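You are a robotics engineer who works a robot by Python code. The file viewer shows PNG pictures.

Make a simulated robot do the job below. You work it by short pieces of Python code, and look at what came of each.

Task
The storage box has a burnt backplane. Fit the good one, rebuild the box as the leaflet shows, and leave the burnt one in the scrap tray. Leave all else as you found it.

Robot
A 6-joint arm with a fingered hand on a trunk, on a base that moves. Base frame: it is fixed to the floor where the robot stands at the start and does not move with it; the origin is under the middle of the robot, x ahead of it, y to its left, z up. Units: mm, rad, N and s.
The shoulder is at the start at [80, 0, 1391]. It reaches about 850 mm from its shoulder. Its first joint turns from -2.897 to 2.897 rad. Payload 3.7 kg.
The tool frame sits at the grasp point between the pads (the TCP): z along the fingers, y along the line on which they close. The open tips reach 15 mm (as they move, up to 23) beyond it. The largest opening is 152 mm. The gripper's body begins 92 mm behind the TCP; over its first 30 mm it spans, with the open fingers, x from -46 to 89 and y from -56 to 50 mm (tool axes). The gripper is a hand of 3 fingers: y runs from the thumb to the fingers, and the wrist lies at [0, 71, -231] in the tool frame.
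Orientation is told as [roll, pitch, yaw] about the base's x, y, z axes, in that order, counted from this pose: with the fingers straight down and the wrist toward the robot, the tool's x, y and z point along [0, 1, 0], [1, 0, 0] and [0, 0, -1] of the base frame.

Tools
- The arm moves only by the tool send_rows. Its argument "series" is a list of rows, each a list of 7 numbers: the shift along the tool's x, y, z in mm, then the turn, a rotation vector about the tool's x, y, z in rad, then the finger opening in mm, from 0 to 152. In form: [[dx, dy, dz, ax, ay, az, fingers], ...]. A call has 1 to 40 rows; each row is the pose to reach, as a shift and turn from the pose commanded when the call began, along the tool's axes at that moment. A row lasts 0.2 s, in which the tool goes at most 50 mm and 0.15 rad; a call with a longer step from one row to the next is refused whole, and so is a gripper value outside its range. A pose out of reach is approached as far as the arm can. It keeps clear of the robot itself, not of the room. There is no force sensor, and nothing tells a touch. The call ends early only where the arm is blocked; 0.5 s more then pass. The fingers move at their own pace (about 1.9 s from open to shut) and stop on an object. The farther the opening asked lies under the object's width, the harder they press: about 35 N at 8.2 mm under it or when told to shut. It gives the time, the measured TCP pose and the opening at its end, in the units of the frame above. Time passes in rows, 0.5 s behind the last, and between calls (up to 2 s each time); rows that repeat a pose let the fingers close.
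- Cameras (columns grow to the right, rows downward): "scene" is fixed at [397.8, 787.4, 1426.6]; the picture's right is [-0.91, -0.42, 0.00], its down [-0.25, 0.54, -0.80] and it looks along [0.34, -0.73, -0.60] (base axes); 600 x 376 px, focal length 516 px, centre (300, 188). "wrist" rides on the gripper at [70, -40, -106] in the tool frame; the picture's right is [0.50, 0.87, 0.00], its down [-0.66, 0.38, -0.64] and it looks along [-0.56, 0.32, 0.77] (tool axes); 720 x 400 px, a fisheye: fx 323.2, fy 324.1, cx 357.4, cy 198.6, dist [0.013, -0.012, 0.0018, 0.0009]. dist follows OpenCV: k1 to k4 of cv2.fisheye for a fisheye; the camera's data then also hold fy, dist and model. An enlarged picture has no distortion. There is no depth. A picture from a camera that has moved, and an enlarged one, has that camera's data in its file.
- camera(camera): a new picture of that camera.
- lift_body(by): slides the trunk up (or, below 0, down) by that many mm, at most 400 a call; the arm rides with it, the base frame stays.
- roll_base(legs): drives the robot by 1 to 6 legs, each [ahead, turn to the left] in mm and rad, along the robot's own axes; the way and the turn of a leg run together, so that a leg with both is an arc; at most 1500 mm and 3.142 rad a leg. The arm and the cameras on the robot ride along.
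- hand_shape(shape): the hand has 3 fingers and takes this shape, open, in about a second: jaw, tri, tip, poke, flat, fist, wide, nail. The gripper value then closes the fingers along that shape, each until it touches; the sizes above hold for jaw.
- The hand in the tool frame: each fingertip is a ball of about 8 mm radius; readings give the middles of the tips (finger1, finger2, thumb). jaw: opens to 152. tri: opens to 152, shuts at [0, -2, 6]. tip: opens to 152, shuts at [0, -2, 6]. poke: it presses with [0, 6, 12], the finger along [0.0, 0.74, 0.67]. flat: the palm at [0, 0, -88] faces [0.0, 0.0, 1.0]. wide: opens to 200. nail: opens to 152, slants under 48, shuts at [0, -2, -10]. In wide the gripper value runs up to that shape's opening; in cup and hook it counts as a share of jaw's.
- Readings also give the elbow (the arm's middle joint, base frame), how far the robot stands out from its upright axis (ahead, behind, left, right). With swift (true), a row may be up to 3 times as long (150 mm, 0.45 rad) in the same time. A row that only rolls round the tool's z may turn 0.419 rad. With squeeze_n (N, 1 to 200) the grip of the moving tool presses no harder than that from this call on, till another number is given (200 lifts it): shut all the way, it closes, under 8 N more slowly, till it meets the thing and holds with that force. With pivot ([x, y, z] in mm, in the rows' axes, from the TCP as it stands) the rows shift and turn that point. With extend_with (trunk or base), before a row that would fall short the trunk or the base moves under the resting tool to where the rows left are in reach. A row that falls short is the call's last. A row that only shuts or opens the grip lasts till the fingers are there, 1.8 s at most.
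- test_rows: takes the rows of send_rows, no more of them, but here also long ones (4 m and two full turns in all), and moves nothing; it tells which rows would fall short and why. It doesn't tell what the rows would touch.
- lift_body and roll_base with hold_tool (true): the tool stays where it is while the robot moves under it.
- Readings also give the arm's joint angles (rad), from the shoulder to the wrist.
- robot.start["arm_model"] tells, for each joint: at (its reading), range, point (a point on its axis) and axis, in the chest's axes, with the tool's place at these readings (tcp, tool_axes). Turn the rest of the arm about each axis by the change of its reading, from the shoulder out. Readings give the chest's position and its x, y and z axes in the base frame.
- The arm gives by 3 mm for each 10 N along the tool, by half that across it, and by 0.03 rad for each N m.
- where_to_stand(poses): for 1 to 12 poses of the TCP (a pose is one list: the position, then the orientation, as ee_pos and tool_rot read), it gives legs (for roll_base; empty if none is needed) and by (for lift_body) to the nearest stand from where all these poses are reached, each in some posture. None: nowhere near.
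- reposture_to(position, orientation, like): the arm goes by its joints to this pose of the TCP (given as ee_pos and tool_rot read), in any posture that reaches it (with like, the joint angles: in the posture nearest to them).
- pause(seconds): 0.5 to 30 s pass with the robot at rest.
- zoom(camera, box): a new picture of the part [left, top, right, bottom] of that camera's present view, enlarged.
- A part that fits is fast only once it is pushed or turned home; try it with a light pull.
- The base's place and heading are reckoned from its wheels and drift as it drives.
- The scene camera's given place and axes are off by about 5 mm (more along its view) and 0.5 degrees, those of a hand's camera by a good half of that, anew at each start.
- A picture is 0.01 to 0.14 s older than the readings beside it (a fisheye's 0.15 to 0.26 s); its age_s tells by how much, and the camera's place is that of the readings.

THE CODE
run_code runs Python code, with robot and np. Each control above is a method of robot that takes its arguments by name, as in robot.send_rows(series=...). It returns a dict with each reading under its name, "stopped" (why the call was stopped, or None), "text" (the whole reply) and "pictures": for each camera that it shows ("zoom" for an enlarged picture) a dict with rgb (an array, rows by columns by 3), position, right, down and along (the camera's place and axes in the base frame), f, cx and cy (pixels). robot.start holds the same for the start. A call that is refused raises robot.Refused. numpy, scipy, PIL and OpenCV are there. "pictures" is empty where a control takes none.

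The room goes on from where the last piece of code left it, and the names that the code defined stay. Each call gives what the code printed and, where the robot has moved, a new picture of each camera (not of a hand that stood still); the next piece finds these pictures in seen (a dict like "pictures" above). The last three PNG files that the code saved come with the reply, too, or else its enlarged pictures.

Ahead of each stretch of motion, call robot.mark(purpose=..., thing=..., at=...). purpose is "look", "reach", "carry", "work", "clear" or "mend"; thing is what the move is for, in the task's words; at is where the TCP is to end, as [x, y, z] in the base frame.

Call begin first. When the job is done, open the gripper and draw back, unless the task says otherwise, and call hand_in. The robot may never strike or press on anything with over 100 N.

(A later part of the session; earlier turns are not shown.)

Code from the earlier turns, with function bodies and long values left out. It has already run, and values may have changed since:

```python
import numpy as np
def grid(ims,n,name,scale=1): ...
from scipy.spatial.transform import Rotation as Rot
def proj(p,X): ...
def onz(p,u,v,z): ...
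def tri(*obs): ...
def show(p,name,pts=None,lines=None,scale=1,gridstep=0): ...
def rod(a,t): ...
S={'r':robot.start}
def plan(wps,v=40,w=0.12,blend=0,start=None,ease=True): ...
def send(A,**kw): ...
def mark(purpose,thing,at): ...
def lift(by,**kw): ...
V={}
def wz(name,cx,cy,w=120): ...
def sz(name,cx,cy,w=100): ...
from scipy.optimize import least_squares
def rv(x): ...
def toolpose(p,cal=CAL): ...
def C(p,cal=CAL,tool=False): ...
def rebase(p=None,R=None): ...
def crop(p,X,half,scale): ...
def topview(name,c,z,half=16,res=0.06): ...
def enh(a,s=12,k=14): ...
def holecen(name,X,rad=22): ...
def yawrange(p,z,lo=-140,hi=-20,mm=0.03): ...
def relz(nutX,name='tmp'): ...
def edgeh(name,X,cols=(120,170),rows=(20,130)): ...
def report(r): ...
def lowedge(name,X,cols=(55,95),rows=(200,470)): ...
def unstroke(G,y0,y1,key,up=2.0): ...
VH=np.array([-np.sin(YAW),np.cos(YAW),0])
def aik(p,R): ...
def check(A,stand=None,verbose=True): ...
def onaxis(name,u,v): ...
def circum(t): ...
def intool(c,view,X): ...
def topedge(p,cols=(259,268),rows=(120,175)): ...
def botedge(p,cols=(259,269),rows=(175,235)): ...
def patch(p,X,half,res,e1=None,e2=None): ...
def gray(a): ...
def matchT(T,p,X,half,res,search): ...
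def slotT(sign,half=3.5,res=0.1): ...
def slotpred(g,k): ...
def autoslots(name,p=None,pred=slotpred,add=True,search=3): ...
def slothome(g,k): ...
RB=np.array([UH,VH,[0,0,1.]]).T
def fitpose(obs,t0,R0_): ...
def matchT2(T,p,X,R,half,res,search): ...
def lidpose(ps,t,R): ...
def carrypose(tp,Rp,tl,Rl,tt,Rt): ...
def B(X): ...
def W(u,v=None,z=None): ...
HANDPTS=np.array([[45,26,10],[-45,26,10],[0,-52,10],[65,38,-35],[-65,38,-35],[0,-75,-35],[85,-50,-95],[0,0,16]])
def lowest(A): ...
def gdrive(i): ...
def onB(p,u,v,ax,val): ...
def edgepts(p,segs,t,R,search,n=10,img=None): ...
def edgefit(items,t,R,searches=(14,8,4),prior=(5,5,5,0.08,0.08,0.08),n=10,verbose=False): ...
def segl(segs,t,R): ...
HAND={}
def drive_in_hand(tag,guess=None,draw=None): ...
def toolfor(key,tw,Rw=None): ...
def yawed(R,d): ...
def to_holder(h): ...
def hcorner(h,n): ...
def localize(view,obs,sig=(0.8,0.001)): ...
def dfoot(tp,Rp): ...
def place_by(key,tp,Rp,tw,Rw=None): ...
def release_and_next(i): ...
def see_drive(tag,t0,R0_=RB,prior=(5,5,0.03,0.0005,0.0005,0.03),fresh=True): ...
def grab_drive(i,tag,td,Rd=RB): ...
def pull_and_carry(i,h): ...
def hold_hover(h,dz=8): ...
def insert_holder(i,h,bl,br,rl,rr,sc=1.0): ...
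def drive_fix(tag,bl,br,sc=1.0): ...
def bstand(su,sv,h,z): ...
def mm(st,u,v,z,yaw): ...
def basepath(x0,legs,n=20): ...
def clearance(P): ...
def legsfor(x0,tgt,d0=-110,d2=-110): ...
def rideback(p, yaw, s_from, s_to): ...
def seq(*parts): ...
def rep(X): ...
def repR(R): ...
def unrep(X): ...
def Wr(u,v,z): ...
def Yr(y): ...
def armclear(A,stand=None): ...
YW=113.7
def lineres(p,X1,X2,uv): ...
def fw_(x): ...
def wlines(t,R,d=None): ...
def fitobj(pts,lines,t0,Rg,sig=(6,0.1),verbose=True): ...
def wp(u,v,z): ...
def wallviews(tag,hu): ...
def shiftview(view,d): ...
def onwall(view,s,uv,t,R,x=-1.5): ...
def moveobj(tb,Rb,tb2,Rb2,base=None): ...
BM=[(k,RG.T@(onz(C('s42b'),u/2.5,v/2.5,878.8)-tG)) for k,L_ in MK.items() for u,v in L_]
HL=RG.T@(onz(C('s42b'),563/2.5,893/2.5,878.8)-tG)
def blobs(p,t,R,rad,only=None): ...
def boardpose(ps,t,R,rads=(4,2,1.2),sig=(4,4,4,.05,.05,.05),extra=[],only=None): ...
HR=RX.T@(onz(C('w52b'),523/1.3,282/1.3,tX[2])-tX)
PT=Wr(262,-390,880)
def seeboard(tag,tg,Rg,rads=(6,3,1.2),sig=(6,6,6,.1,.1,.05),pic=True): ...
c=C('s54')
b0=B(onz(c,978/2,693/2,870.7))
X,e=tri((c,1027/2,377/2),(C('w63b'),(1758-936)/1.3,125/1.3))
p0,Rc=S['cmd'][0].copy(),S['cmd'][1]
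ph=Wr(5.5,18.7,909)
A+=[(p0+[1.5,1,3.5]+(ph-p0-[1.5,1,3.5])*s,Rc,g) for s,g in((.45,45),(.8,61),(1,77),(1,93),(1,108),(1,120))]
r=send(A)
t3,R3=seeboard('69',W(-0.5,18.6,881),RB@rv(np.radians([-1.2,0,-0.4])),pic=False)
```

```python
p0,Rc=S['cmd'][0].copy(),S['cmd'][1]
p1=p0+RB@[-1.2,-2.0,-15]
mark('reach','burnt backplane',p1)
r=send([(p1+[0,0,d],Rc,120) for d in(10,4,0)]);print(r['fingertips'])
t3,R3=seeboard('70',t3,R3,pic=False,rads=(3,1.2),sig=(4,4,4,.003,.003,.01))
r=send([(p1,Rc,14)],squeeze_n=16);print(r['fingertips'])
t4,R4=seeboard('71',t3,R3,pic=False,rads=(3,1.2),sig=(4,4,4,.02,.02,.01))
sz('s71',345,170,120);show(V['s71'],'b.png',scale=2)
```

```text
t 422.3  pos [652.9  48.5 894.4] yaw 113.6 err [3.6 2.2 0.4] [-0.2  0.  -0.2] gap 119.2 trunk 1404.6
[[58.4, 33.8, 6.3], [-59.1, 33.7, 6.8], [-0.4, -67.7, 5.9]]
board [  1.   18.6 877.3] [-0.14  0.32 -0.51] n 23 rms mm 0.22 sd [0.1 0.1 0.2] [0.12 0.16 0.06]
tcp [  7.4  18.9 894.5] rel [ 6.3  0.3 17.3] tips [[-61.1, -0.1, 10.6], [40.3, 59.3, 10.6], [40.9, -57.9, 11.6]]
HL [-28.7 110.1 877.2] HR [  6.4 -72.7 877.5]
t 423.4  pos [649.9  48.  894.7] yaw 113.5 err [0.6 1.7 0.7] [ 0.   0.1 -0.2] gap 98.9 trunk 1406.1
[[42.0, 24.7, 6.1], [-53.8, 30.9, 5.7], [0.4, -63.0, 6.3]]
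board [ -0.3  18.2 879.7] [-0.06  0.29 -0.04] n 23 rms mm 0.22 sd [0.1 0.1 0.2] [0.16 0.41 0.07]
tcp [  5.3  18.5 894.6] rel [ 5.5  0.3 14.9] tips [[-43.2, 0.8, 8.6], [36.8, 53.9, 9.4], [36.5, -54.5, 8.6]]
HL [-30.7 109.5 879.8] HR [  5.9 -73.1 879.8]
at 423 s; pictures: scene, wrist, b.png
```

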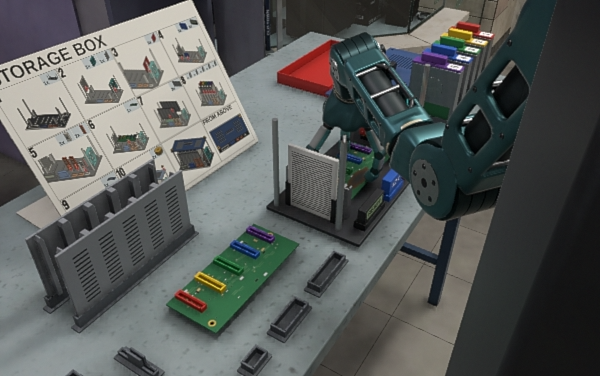

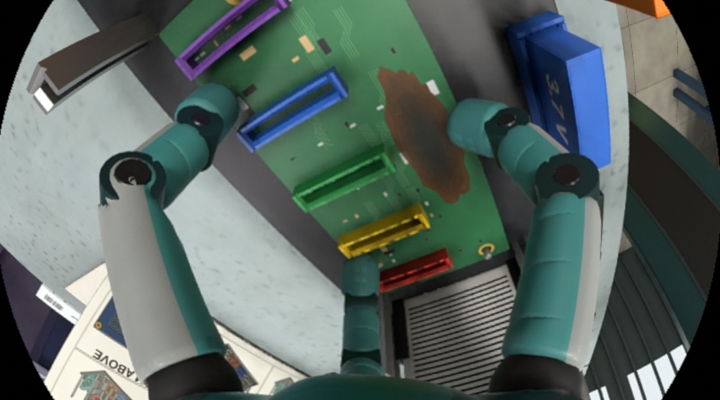

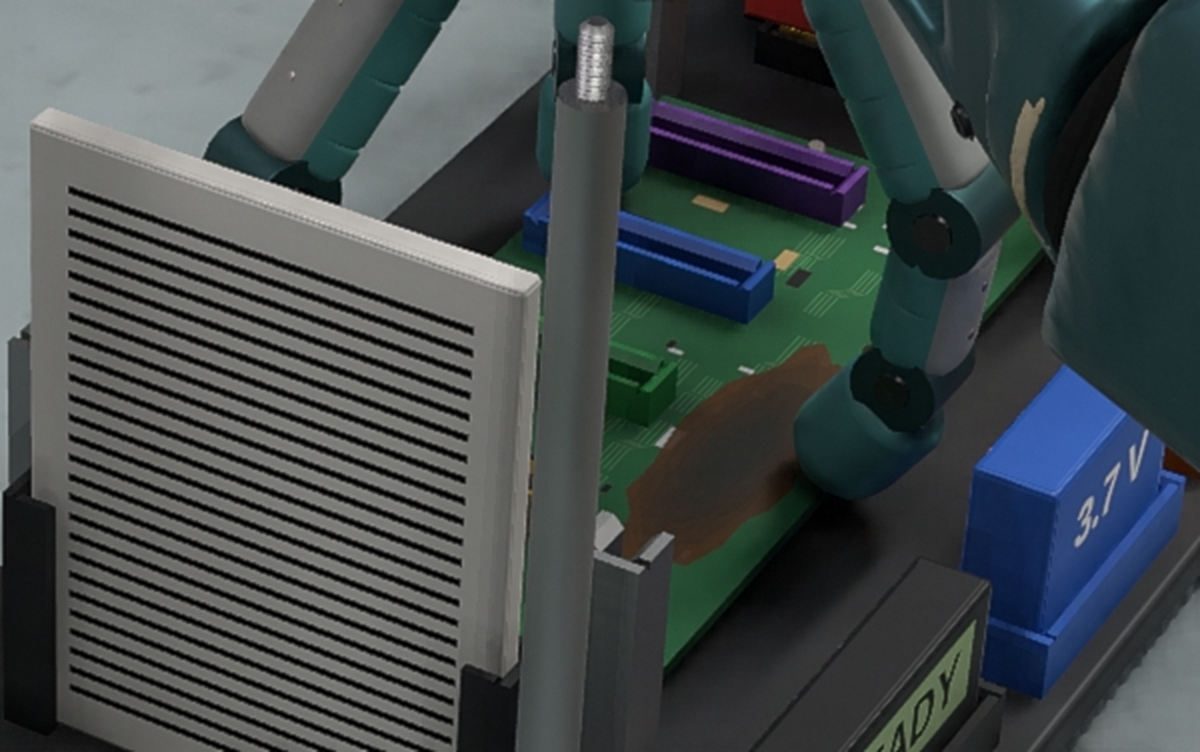

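```python
p0,Rc=S['cmd'][0].copy(),S['cmd'][1]
piv=rep(t4+R4@[38,0,9])
def tiltabout(p,R,piv,deg):
    D=rod(VH,np.radians(deg));return piv+D@(p-piv),D@R
sh=RB@[0.3,-0.3,-0.3]
A=[(p0,Rc,114)]+[(*tiltabout(p0+sh*s,Rc,piv,-4.8*s),114) for s in(0.4,0.8,1)];assert check(A);print(armclear(A))
r=send(A);print(r['fingertips'])
t5,R5=seeboard('72',t4,R4,pic=False,rads=(3,1.2),sig=(4,4,4,.003,.003,.01))
sz('s72',370,185,70);wz('w72c',490,120,110);grid([V['w72c']],1,'a.png');show(V['s72'],'b.png',scale=1.5)
```

```text
rows 4 min margin 0.29 at 0 max joint step 0.03
(83, 0, (-60.5, 161.6, 1050), [-240.0, 232.0, 1095.0])
t 425.6  pos [650.8  46.4 893.3] yaw 113.6 err [1.6 0.4 2.4] [-0.2  0.2 -0. ] gap 114.3 trunk 1404.5
[[56.7, 32.6, 6.8], [-57.1, 32.2, 6.2], [-0.9, -65.3, 6.2]]
board [  0.7  17.9 880.1] [-0.13  0.19 -0.23] n 22 rms mm 0.17 sd [0.1 0.1 0.2] [0.12 0.18 0.06]
tcp [  6.2  17.3 893. ] rel [ 5.5 -0.6 12.8] tips [[-59.1, -1.0, 0.6], [39.1, 55.9, 9.3], [39.5, -56.6, 9.6]]
HL [-29.4 109.3 880. ] HR [  6.5 -73.4 880.3]
at 426 s; pictures: scene, wrist, a.png, b.png
```

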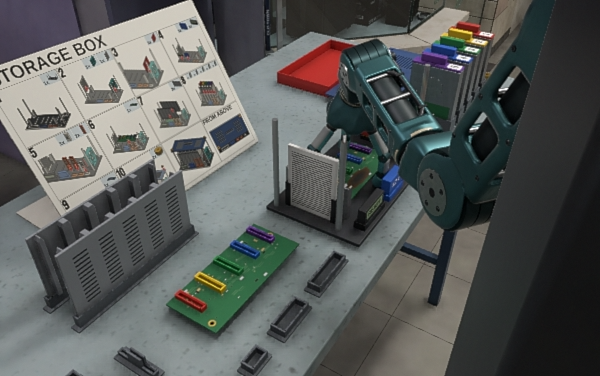

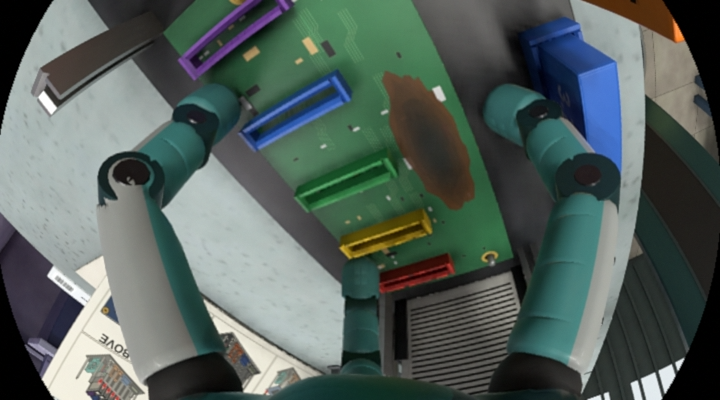

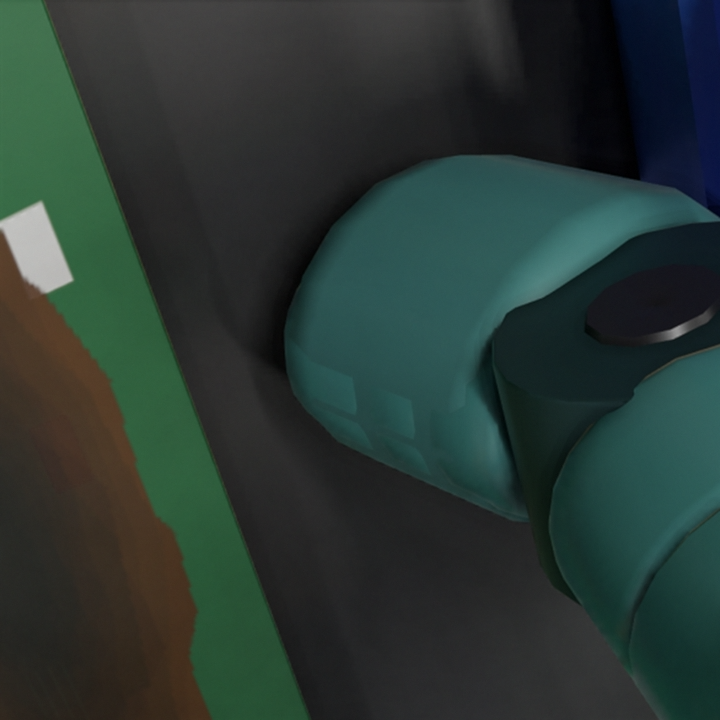

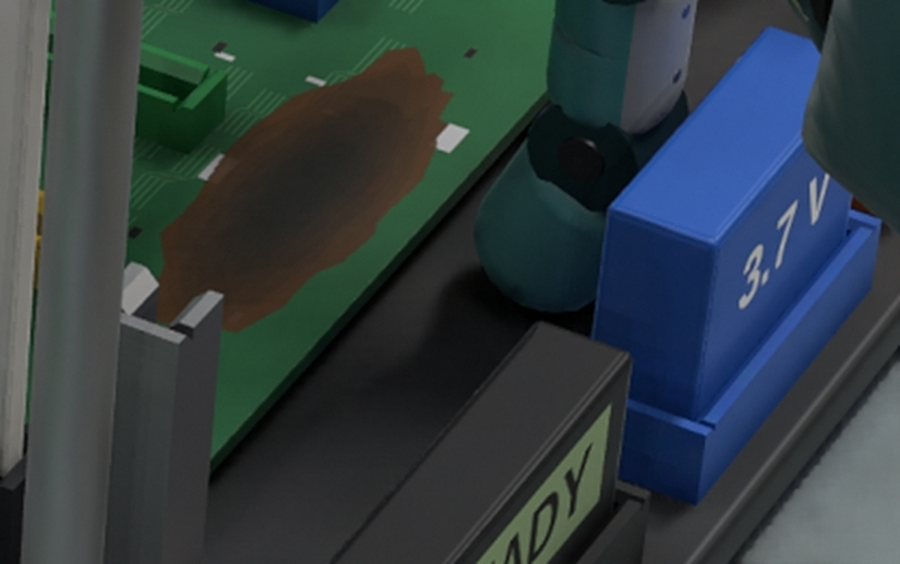

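```python
p0,Rc=S['cmd'][0].copy(),S['cmd'][1]
r=send([(p0,Rc,85)],squeeze_n=16);print(r['fingertips'])
t6,R6=seeboard('73',t5,R5,pic=False,rads=(3,1.2),sig=(4,4,4,.02,.02,.01))
tips=[R6.T@(toolpose(V['w73a'])[0]+toolpose(V['w73a'])[1]@np.array(f)-t6) for f in r['fingertips']]
if tips[0][0]<-48 and tips[0][2]<4:
    mark('carry','burnt backplane',PT)
    r=lift(18);print(r['fingertips'])
    t7,R7=seeboard('74',t6+[0,0,15],R6)
    sz('s74',355,170,110);show(V['s74'],'b.png',scale=2)
```

```text
t 426.9  pos [650.1  48.8 893. ] yaw 113.6 err [0.9 2.8 2.1] [-0.1  0.4 -0. ] gap 97.6 trunk 1406.3
[[46.6, 26.9, 5.1], [-51.1, 28.5, 6.2], [-0.6, -59.3, 6.5]]
board [ -0.1  18.5 879.1] [-0.06  0.39 -0.29] n 23 rms mm 0.22 sd [0.1 0.1 0.2] [0.15 0.38 0.07]
tcp [  5.2  19.1 893.2] rel [ 5.3  0.6 14.1] tips [[-47.9, 0.4, 4.6], [35.5, 51.0, 10.4], [36.1, -50.3, 10.2]]
HL [-30.1 109.9 879.2] HR [  5.7 -72.8 879.2]
at 427 s; pictures: scene, wrist, 623_zoom.png, 624_zoom.png
```

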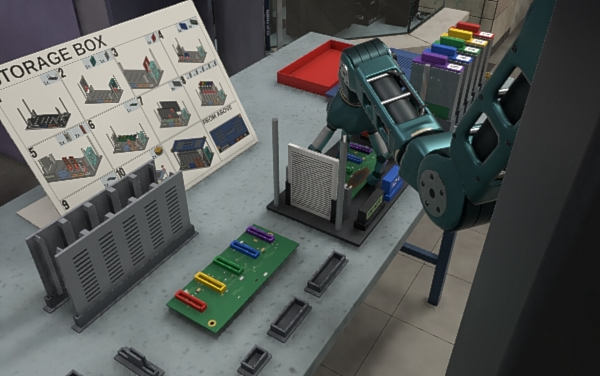

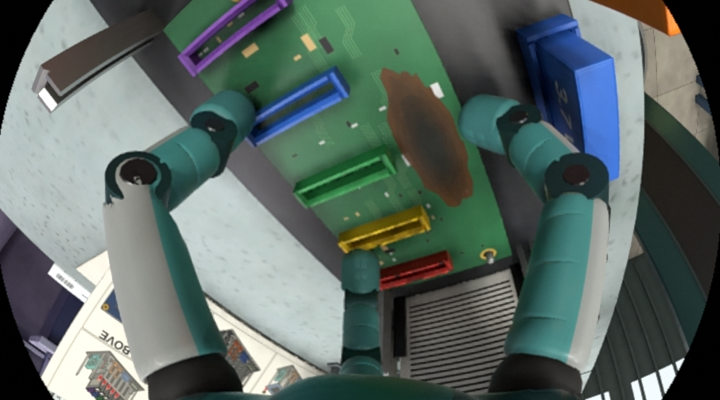

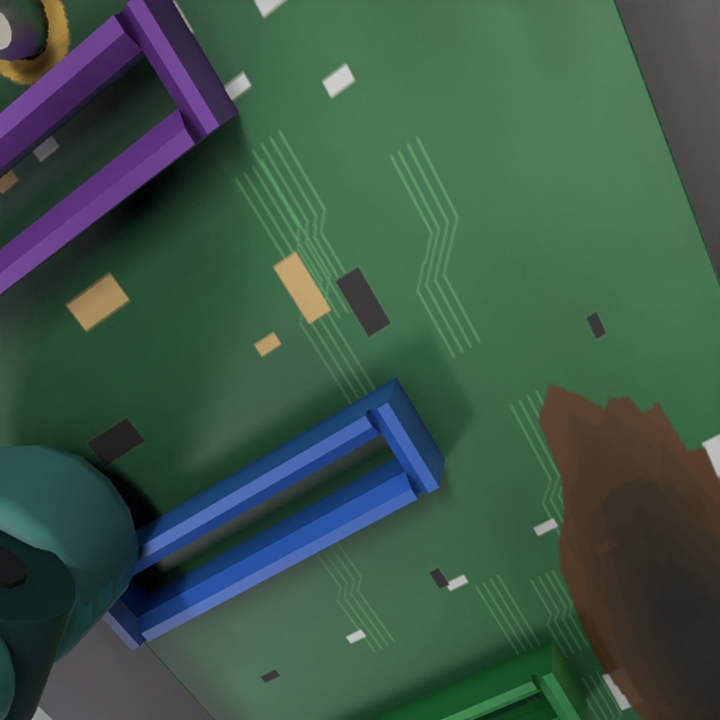

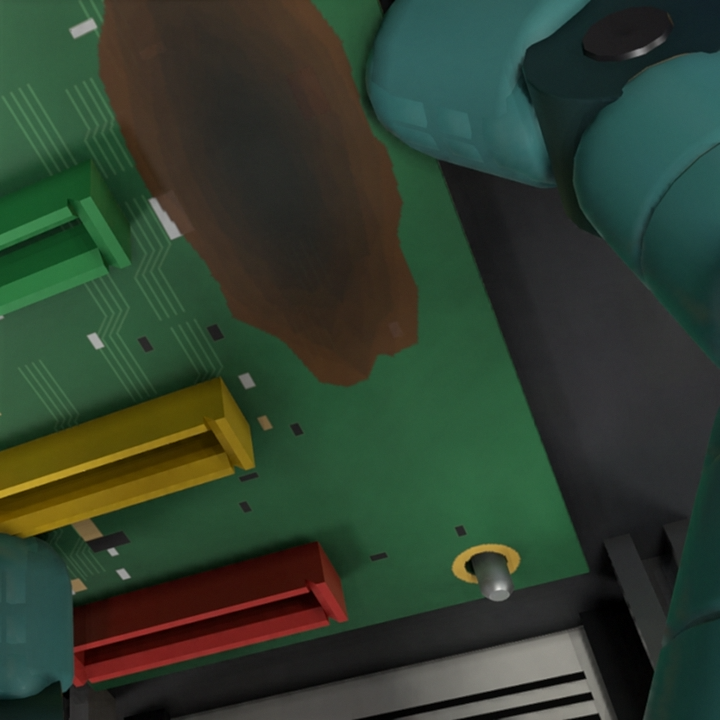

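```python
mark('carry','burnt backplane',PT)
r=lift(18);print(r['fingertips'])
t7,R7=seeboard('74',t6+[0,0,15],R6)
sz('s74',355,170,110);show(V['s74'],'b.png',scale=2)
```

```text
t 427.8  pos [650.   46.7 909.2] yaw 113.5 err [0.8 0.7 0.3] [-0.   0.3 -0.1] gap 75.1 trunk 1422.1
[[37.2, 21.2, 6.3], [-35.8, 20.7, 4.3], [0.0, -49.0, 6.5]]
board [  1.8  16.8 889.4] [ 9.44  6.47 -2.5 ] n 5 rms mm 0.35 sd [0.2 0.2 1.3] [1.59 4.89 0.42]
tcp [  5.4  17.5 909. ] rel [ 1.3  4.  19.5] tips [[-39.5, 0.1, 5.5], [21.2, 40.0, 13.3], [27.9, -37.3, 24.9]]
HL [-23.7 107.8 907.6] HR [  3.2 -73.4 873.9]
at 428 s; pictures: scene, wrist, a.png, b.png
```

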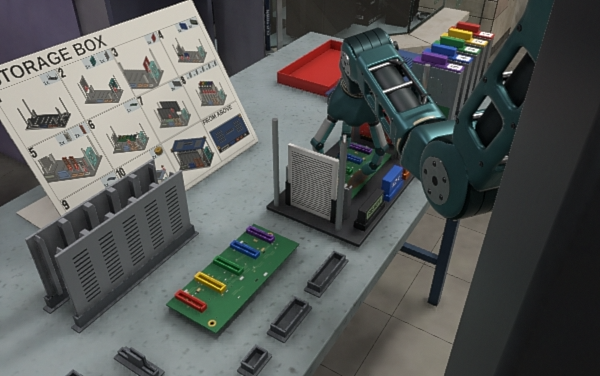

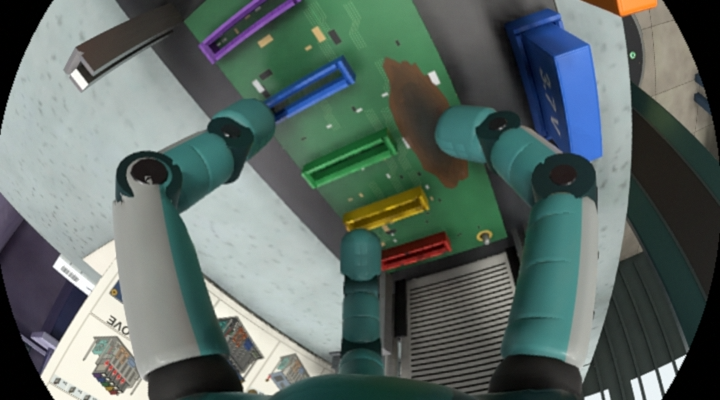

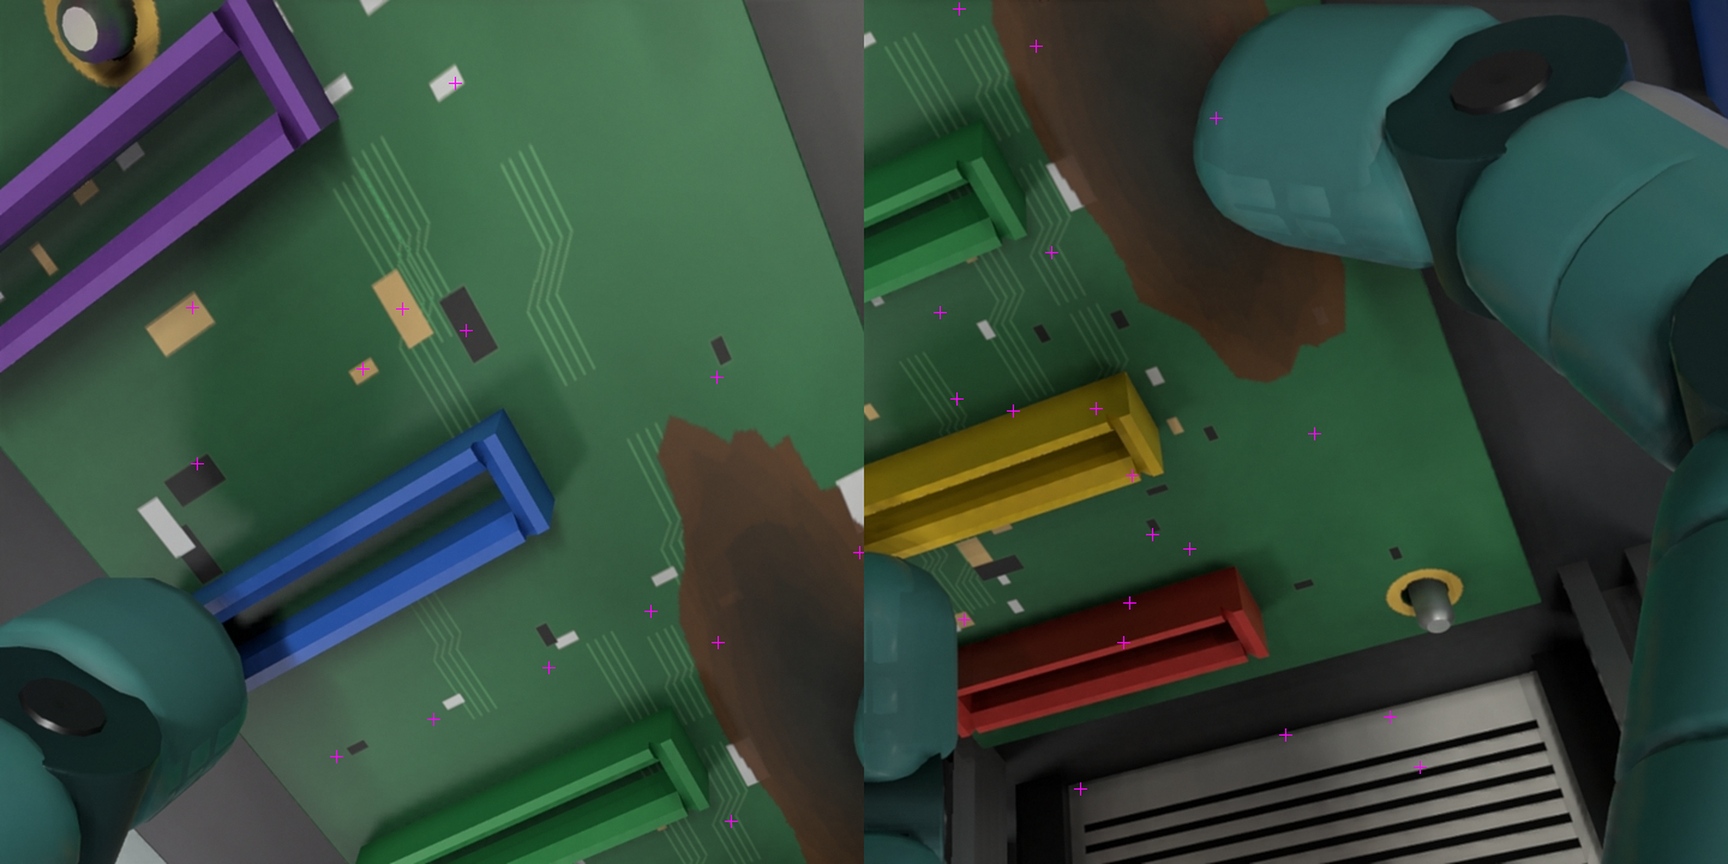

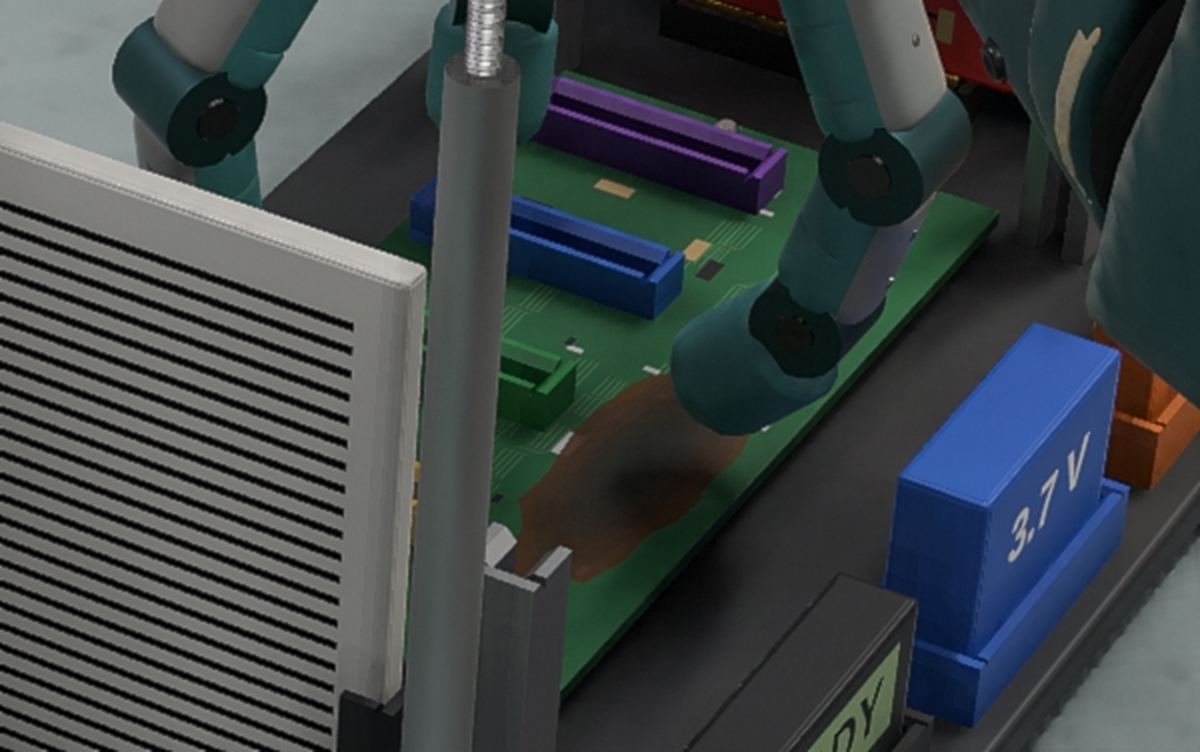

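```python
mark('mend','burnt backplane',Wr(0,18.5,915))
A=plan([(Wr(8,18.5,942),Yr(YW),100)],v=18,ease=False);r=send(A)
r=robot.hand_shape(shape='nail');S['r']=r;S['g']=152;print(r['fingertips'],r['finger_gap'])
A=plan([(Wr(4,18.5,938),None,100),(Wr(0,18.5,918),None,26)],ease=False);assert check(A)
r=send(A);print(r['fingertips'],r['text'][:400])
t8,R8=seeboard('75',W(-0.5,18.4,879.4),RB@rv([0,0,-0.005]),pic=False,rads=(3,1.2),sig=(4,4,4,.003,.003,.01))
wz('w75c',365,175,200);sz('s75',350,160,80);show(V['w75c'],'a.png',scale=1.4);show(V['s75'],'b.png',scale=2)
```

```text
t 428.8  pos [654.3  48.6 943. ] yaw 113.6 err [1.2 0.9 1. ] [-0.4 -0.  -0.2] gap 99.4 trunk 1422.1
[[72.6, 41.6, 7.0], [-72.6, 42.4, 6.0], [0.0, -84.0, 6.6]] 147.1
rows 8 min margin 0.26 at 2 max joint step 0.01
t 431.7  pos [645.5  49.3 918. ] yaw 113.6 err [0.3 0.8 0. ] [-0.3  0.  -0.1] gap 44.3 trunk 1422.1
[[21.4, 11.5, -10.1], [-19.5, 11.9, -10.1], [0.0, -31.2, -8.0]] t: 431.7
ee_pos: [645.5, 49.3, 918.0]
tool_rot: [0.003, 0.005, 1.983]
finger_gap: 44.3
shape: nail
fingertips: [[21.4, 11.5, -10.1], [-19.5, 11.9, -10.1], [0.0, -31.2, -8.0]]
joint angles: [-0.571, 0.314, 0.0, 1.543, -0.284, -1.21, -2.716]
elbow: [426.5, 295.0, 1111.5]
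joints allow a turn about the tool's z of: [1.92, -0.175]
trunk travel left (down, up): [-784.0, 56.0]
robot x, y, heading: [303.1
board [ -0.6  17.4 879.7] [-0.07  0.02 -0.44] n 20 rms mm 0.24 sd [0.1 0.1 0.2] [0.13 0.17 0.06]
tcp [  0.7  19.2 918. ] rel [ 1.3  1.7 38.3] tips [[-23.0, 0.9, 48.4], [12.1, 21.9, 48.3], [17.0, -25.2, 46.5]]
HL [-30.4 108.9 879.6] HR [  4.9 -73.9 879.8]
at 432 s; pictures: scene, wrist, a.png, b.png
```

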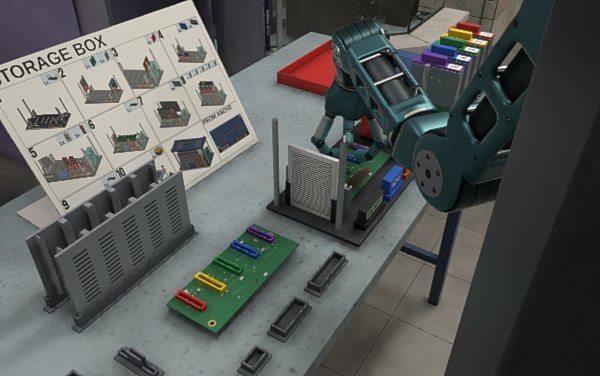

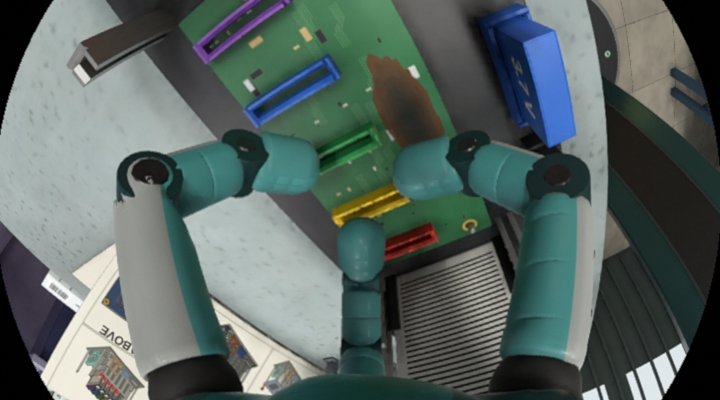

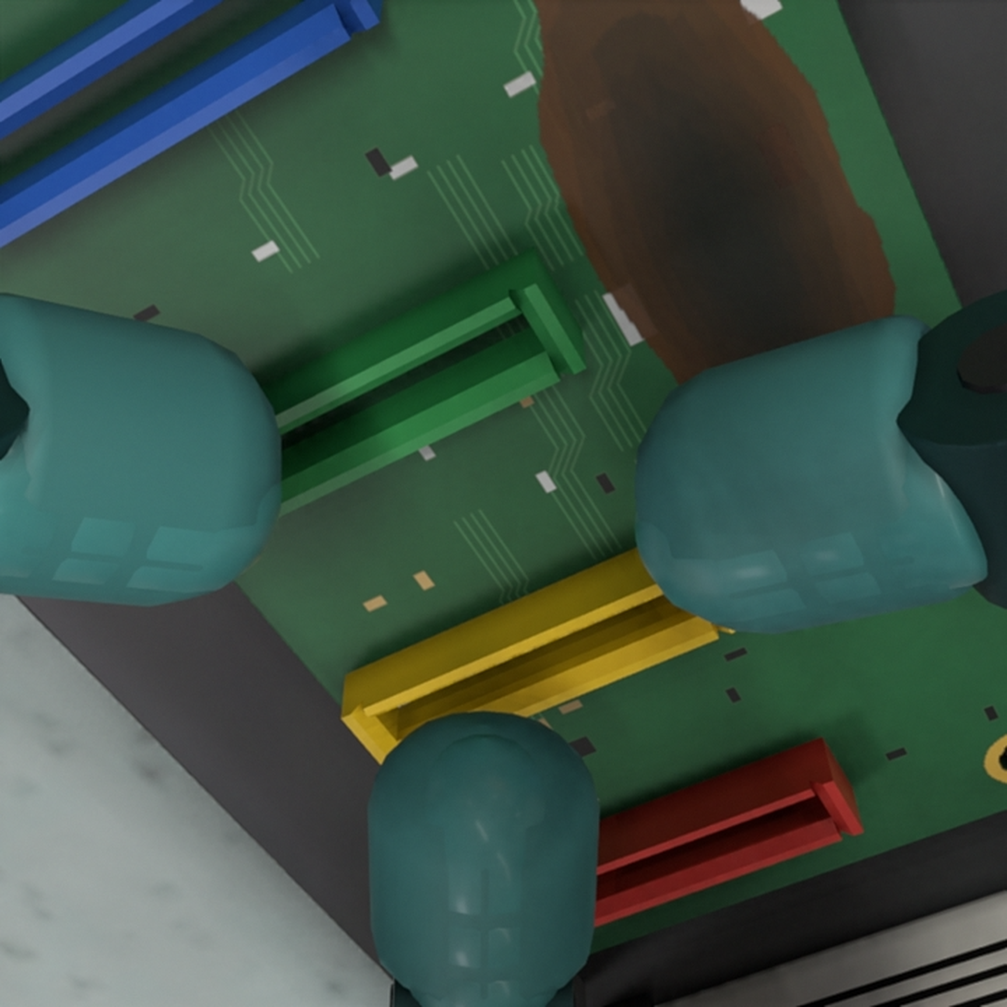

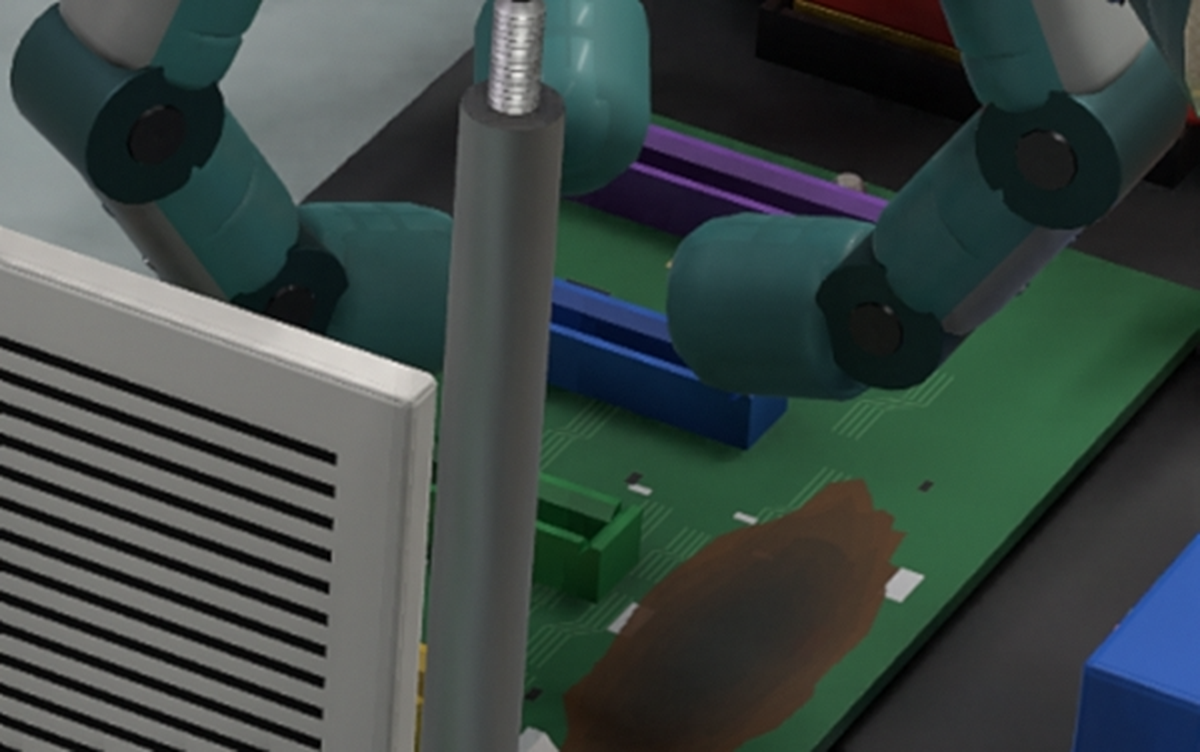

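```python
def boardpose(ps,t,R,rads=(4,2,1.2),sig=(4,4,4,.05,.05,.05),extra=[],only=None):
    t0,Rg=t.copy(),R.copy()
    for k,rad in enumerate(list(rads)+[None]):
        if rad is None:
            e=np.linalg.norm(s.fun[:-6].reshape(-1,2),axis=1)*0.2;ob_=[o for o,x in zip(ob_,e) if x<max(0.25,2.5*np.median(e))]
        else: ob_=[(p,BM[i][1],uv) for p in ps for i,uv,d in blobs(p,t,R,rad,only)]+extra
        def f(x):
            tt,RR=t0+x[:3],rv(x[3:])@Rg
            return np.concatenate([(proj(p,tt+RR@m)-uv)*((tt+RR@m-p['position'])@p['along'])/p['f']/0.2 for p,m,uv in ob_]+[x/np.array(sig)])
        s=least_squares(f,np.zeros(6),x_scale=[1,1,1,.01,.01,.01],loss='soft_l1');t,R=t0+s.x[:3],rv(s.x[3:])@Rg
    print('board',B(t).round(1),np.degrees(Rot.from_matrix(RB.T@R).as_rotvec()).round(2),'n',len(ob_),'rms mm %.2f'%(0.2*np.sqrt(np.mean(s.fun[:-6]**2))))
    return t,R
for n in('69','70','71','72','73','74','75'):
    t1,R1=boardpose([C('w%sa'%n),C('w%sb'%n)],W(-0.4,18.3,879.3),RB@rv([0,0,-0.005]),rads=(3,1.5,1),sig=(4,4,4,.003,.003,.01));t,R=toolpose(V['w%sa'%n]);print('   rel',(R1.T@(t-t1)).round(1),'edge',[(R1.T@(onz(C('w%sa'%n),*uv,t1[2])-t1)).round(1) for uv in {'73':[(617,0),(719,280),(215,719),(146,645)]}.get(n,[])])
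A=plan([(Wr(17,18.4,930),Yr(YW),60)],v=14,ease=False);r=send(A)
r=robot.hand_shape(shape='jaw');S['r']=r;S['g']=152
A=plan([(Wr(17,18.4,903),None,133)],v=12,ease=False);assert check(A);r=send(A);print(r['fingertips'])
t8,R8=seeboard('76',W(-0.5,18.4,879.4),RB@rv([0,0,-0.005]),pic=False,rads=(3,1.2),sig=(4,4,4,.003,.003,.01))
sz('s76',345,165,130);show(V['s76'],'b.png',scale=2)
```

```text
board [ -0.6  18.2 879.4] [-0.03  0.02 -0.51] n 20 rms mm 0.06
   rel [ 7.   1.7 29.2] edge []
board [  0.9  18.6 877.2] [-0.06 -0.01 -0.5 ] n 21 rms mm 0.05
   rel [ 6.4  0.3 17.3] edge []
board [ -0.3  18.2 879.7] [ 0.01  0.02 -0.04] n 20 rms mm 0.06
   rel [ 5.6  0.3 14.9] edge []
board [  0.7  17.9 880.1] [-0.07 -0.06 -0.22] n 22 rms mm 0.07
   rel [ 5.6 -0.6 12.8] edge []
board [ -0.1  18.5 879.1] [ 0.01  0.04 -0.28] n 21 rms mm 0.05
   rel [ 5.4  0.6 14.1] edge [array([-43.8, -63.6,  -0. ]), array([-43.8, -37. ,  -0. ]), array([ 43.2, -15.8,   0. ]), array([ 43.7, -30.8,   0. ])]
board [ -0.5  17.9 879.5] [ 0.01  0.03 -0.48] n 20 rms mm 0.05
   rel [ 5.8 -0.4 29.5] edge []
board [ -0.6  17.4 879.6] [-0.05  0.   -0.42] n 18 rms mm 0.06
   rel [ 1.3  1.7 38.4] edge []
t 433.1  pos [665.1  47.4 930.1] yaw 113.6 err [3.  0.8 0.1] [-0.3  0.  -0.2] gap 54.4 trunk 1422.1
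rows 3 min margin 0.30 at 0 max joint step 0.03
t 435.2  pos [663.5  48.  902.7] yaw 113.6 err [ 1.4  1.4 -0.3] [-0.3  0.  -0.2] gap 137.7 trunk 1422.1
[[64.8, 38.3, 7.2], [-63.8, 37.4, 7.1], [0.0, -74.5, 6.3]]
board [ -0.1  18.  878.5] [-0.06  0.01 -0.5 ] n 21 rms mm 0.06
tcp [ 18.7  19.8 902.6] rel [18.7  1.9 24. ] tips [[-56.5, 2.2, 16.8], [54.9, 66.3, 16.6], [56.3, -62.4, 18.1]]
HL [-29.8 109.6 878.5] HR [  5.4 -73.3 878.6]
at 435 s; pictures: scene, wrist, b.png
```

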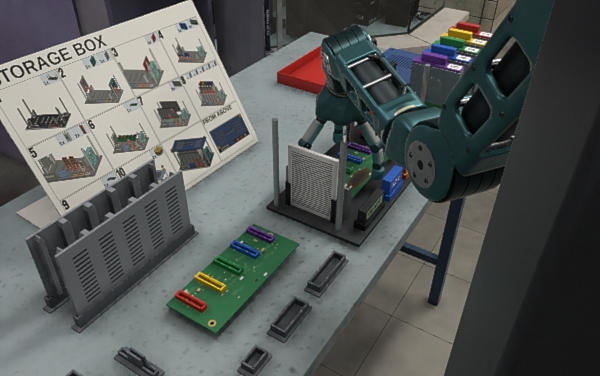

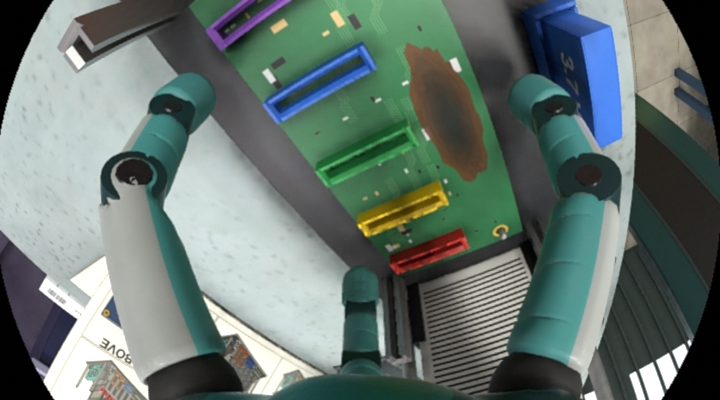

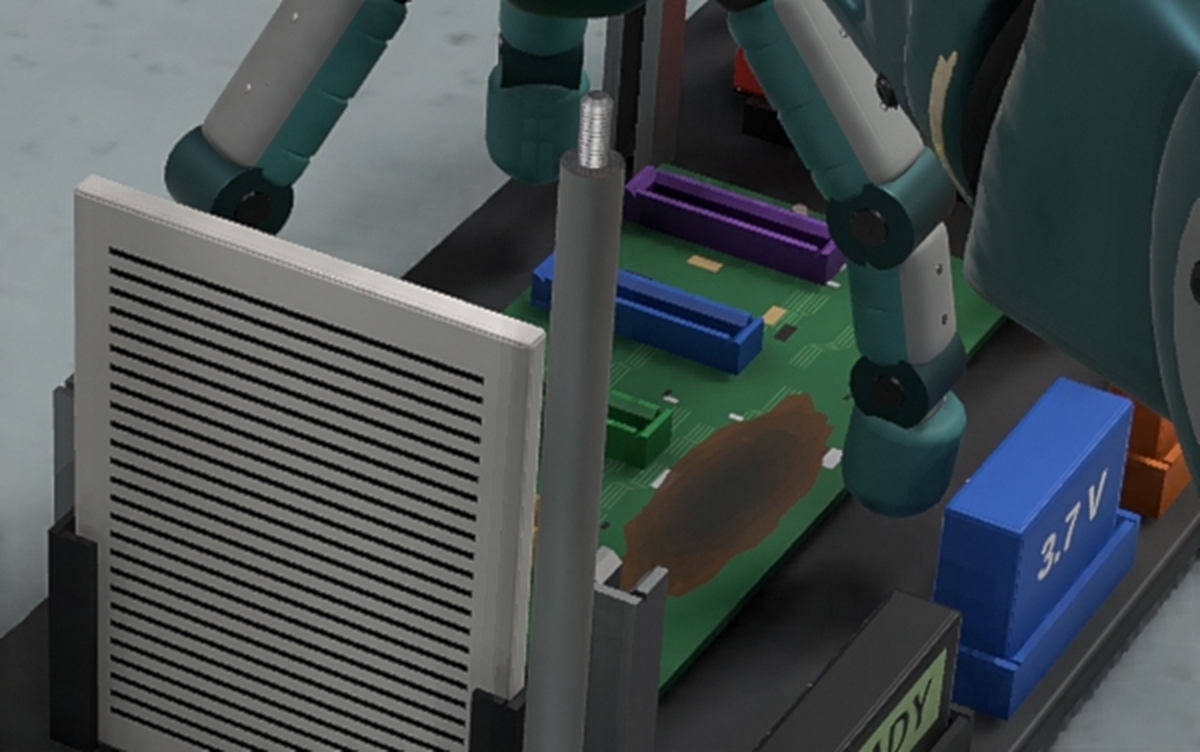

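```python
print({k:v for k,v in V['w76a'].items() if k in('age_s','t')})
t8,R8=seeboard('76',W(-0.5,18.4,879.4),RB@rv([0,0,-0.005]),pic=False,rads=(3,1.2),sig=(4,4,4,.003,.003,.01))
print({k:v for k,v in V['w76a'].items() if k in('age_s','t')},V['w76a'].keys())
```

```text
{'age_s': 0.195, 't': 435.2}
board [ -0.1  18.  878.5] [-0.06  0.01 -0.5 ] n 20 rms mm 0.06
tcp [ 18.7  19.8 902.6] rel [18.7  1.9 24.1] tips [[-56.5, 2.2, 16.8], [54.9, 66.3, 16.6], [56.3, -62.5, 18.1]]
HL [-29.8 109.6 878.4] HR [  5.4 -73.3 878.6]
{'age_s': 0.195, 't': 435.2} dict_keys(['position', 'right', 'down', 'along', 'f', 'cx', 'cy', 'age_s', 'rgb', 'tcp', 'cmd', 'stand', 't', 'q', 'chest', '_tp'])
at 435 s; pictures: 646_zoom.png, 647_zoom.png
```

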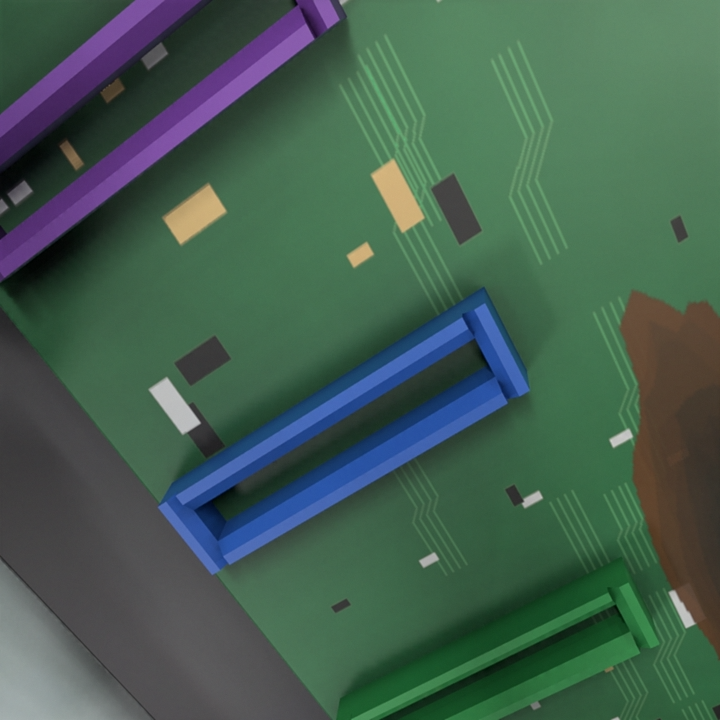

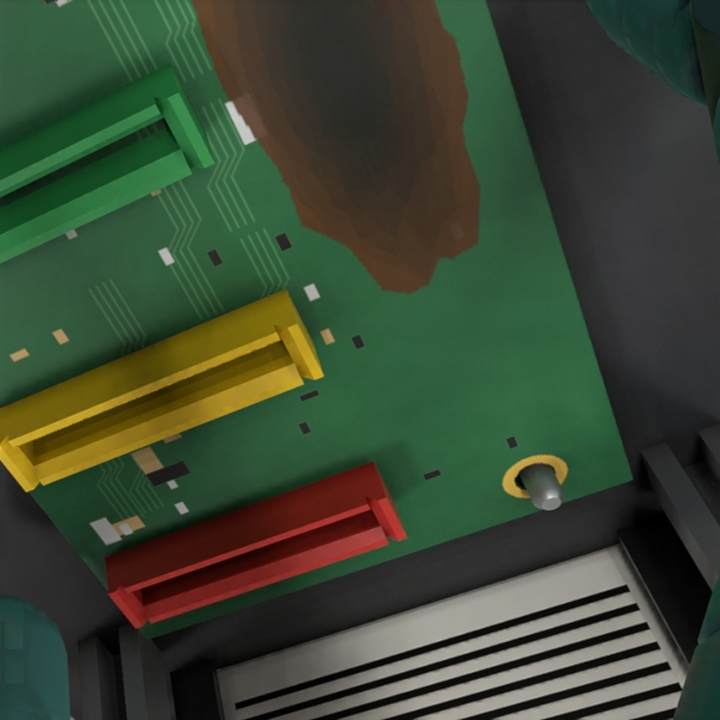

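```python
p0,Rc=S['cmd'][0].copy(),S['cmd'][1]
p1=p0+RB@[-1.6,-1.8,-16.8]
mark('reach','burnt backplane',p1)
r=send([(p1+[0,0,d],Rc,137) for d in(10,4,0.6,0)]+[(p1,Rc,100)],squeeze_n=10);print(r['fingertips'])
t8,R8=seeboard('77',W(-0.5,18.4,879.4),RB@rv([0,0,-0.005]),pic=False,rads=(3,1.2),sig=(4,4,4,.02,.02,.01))
sz('s77',370,185,70);wz('w77c',505,120,110);wz('w77d',200,100,110);grid([V['w77d'],V['w77c']],2,'a.png');show(V['s77'],'b.png',scale=1.5)
```

```text
t 437.2  pos [663.8  44.7 887.7] yaw 113.7 err [ 3.5 -0.3  1.5] [-0.4 -0.1  0. ] gap 114.1 trunk 1422.3
[[61.4, 35.4, 7.4], [-54.9, 31.5, 4.9], [0.3, -63.0, 5.8]]
board [  0.5  18.1 880. ] [-0.01  0.06 -0.16] n 22 rms mm 0.06
tcp [ 18.9  17.3 887.8] rel [18.4 -0.8  7.8] tips [[-52.4, -1.0, 0.1], [50.1, 54.0, 2.7], [49.8, -55.4, 2.5]]
HL [-29.7 109.4 880.1] HR [  6.5 -73.2 880.1]
at 437 s; pictures: scene, wrist, a.png, b.png
```

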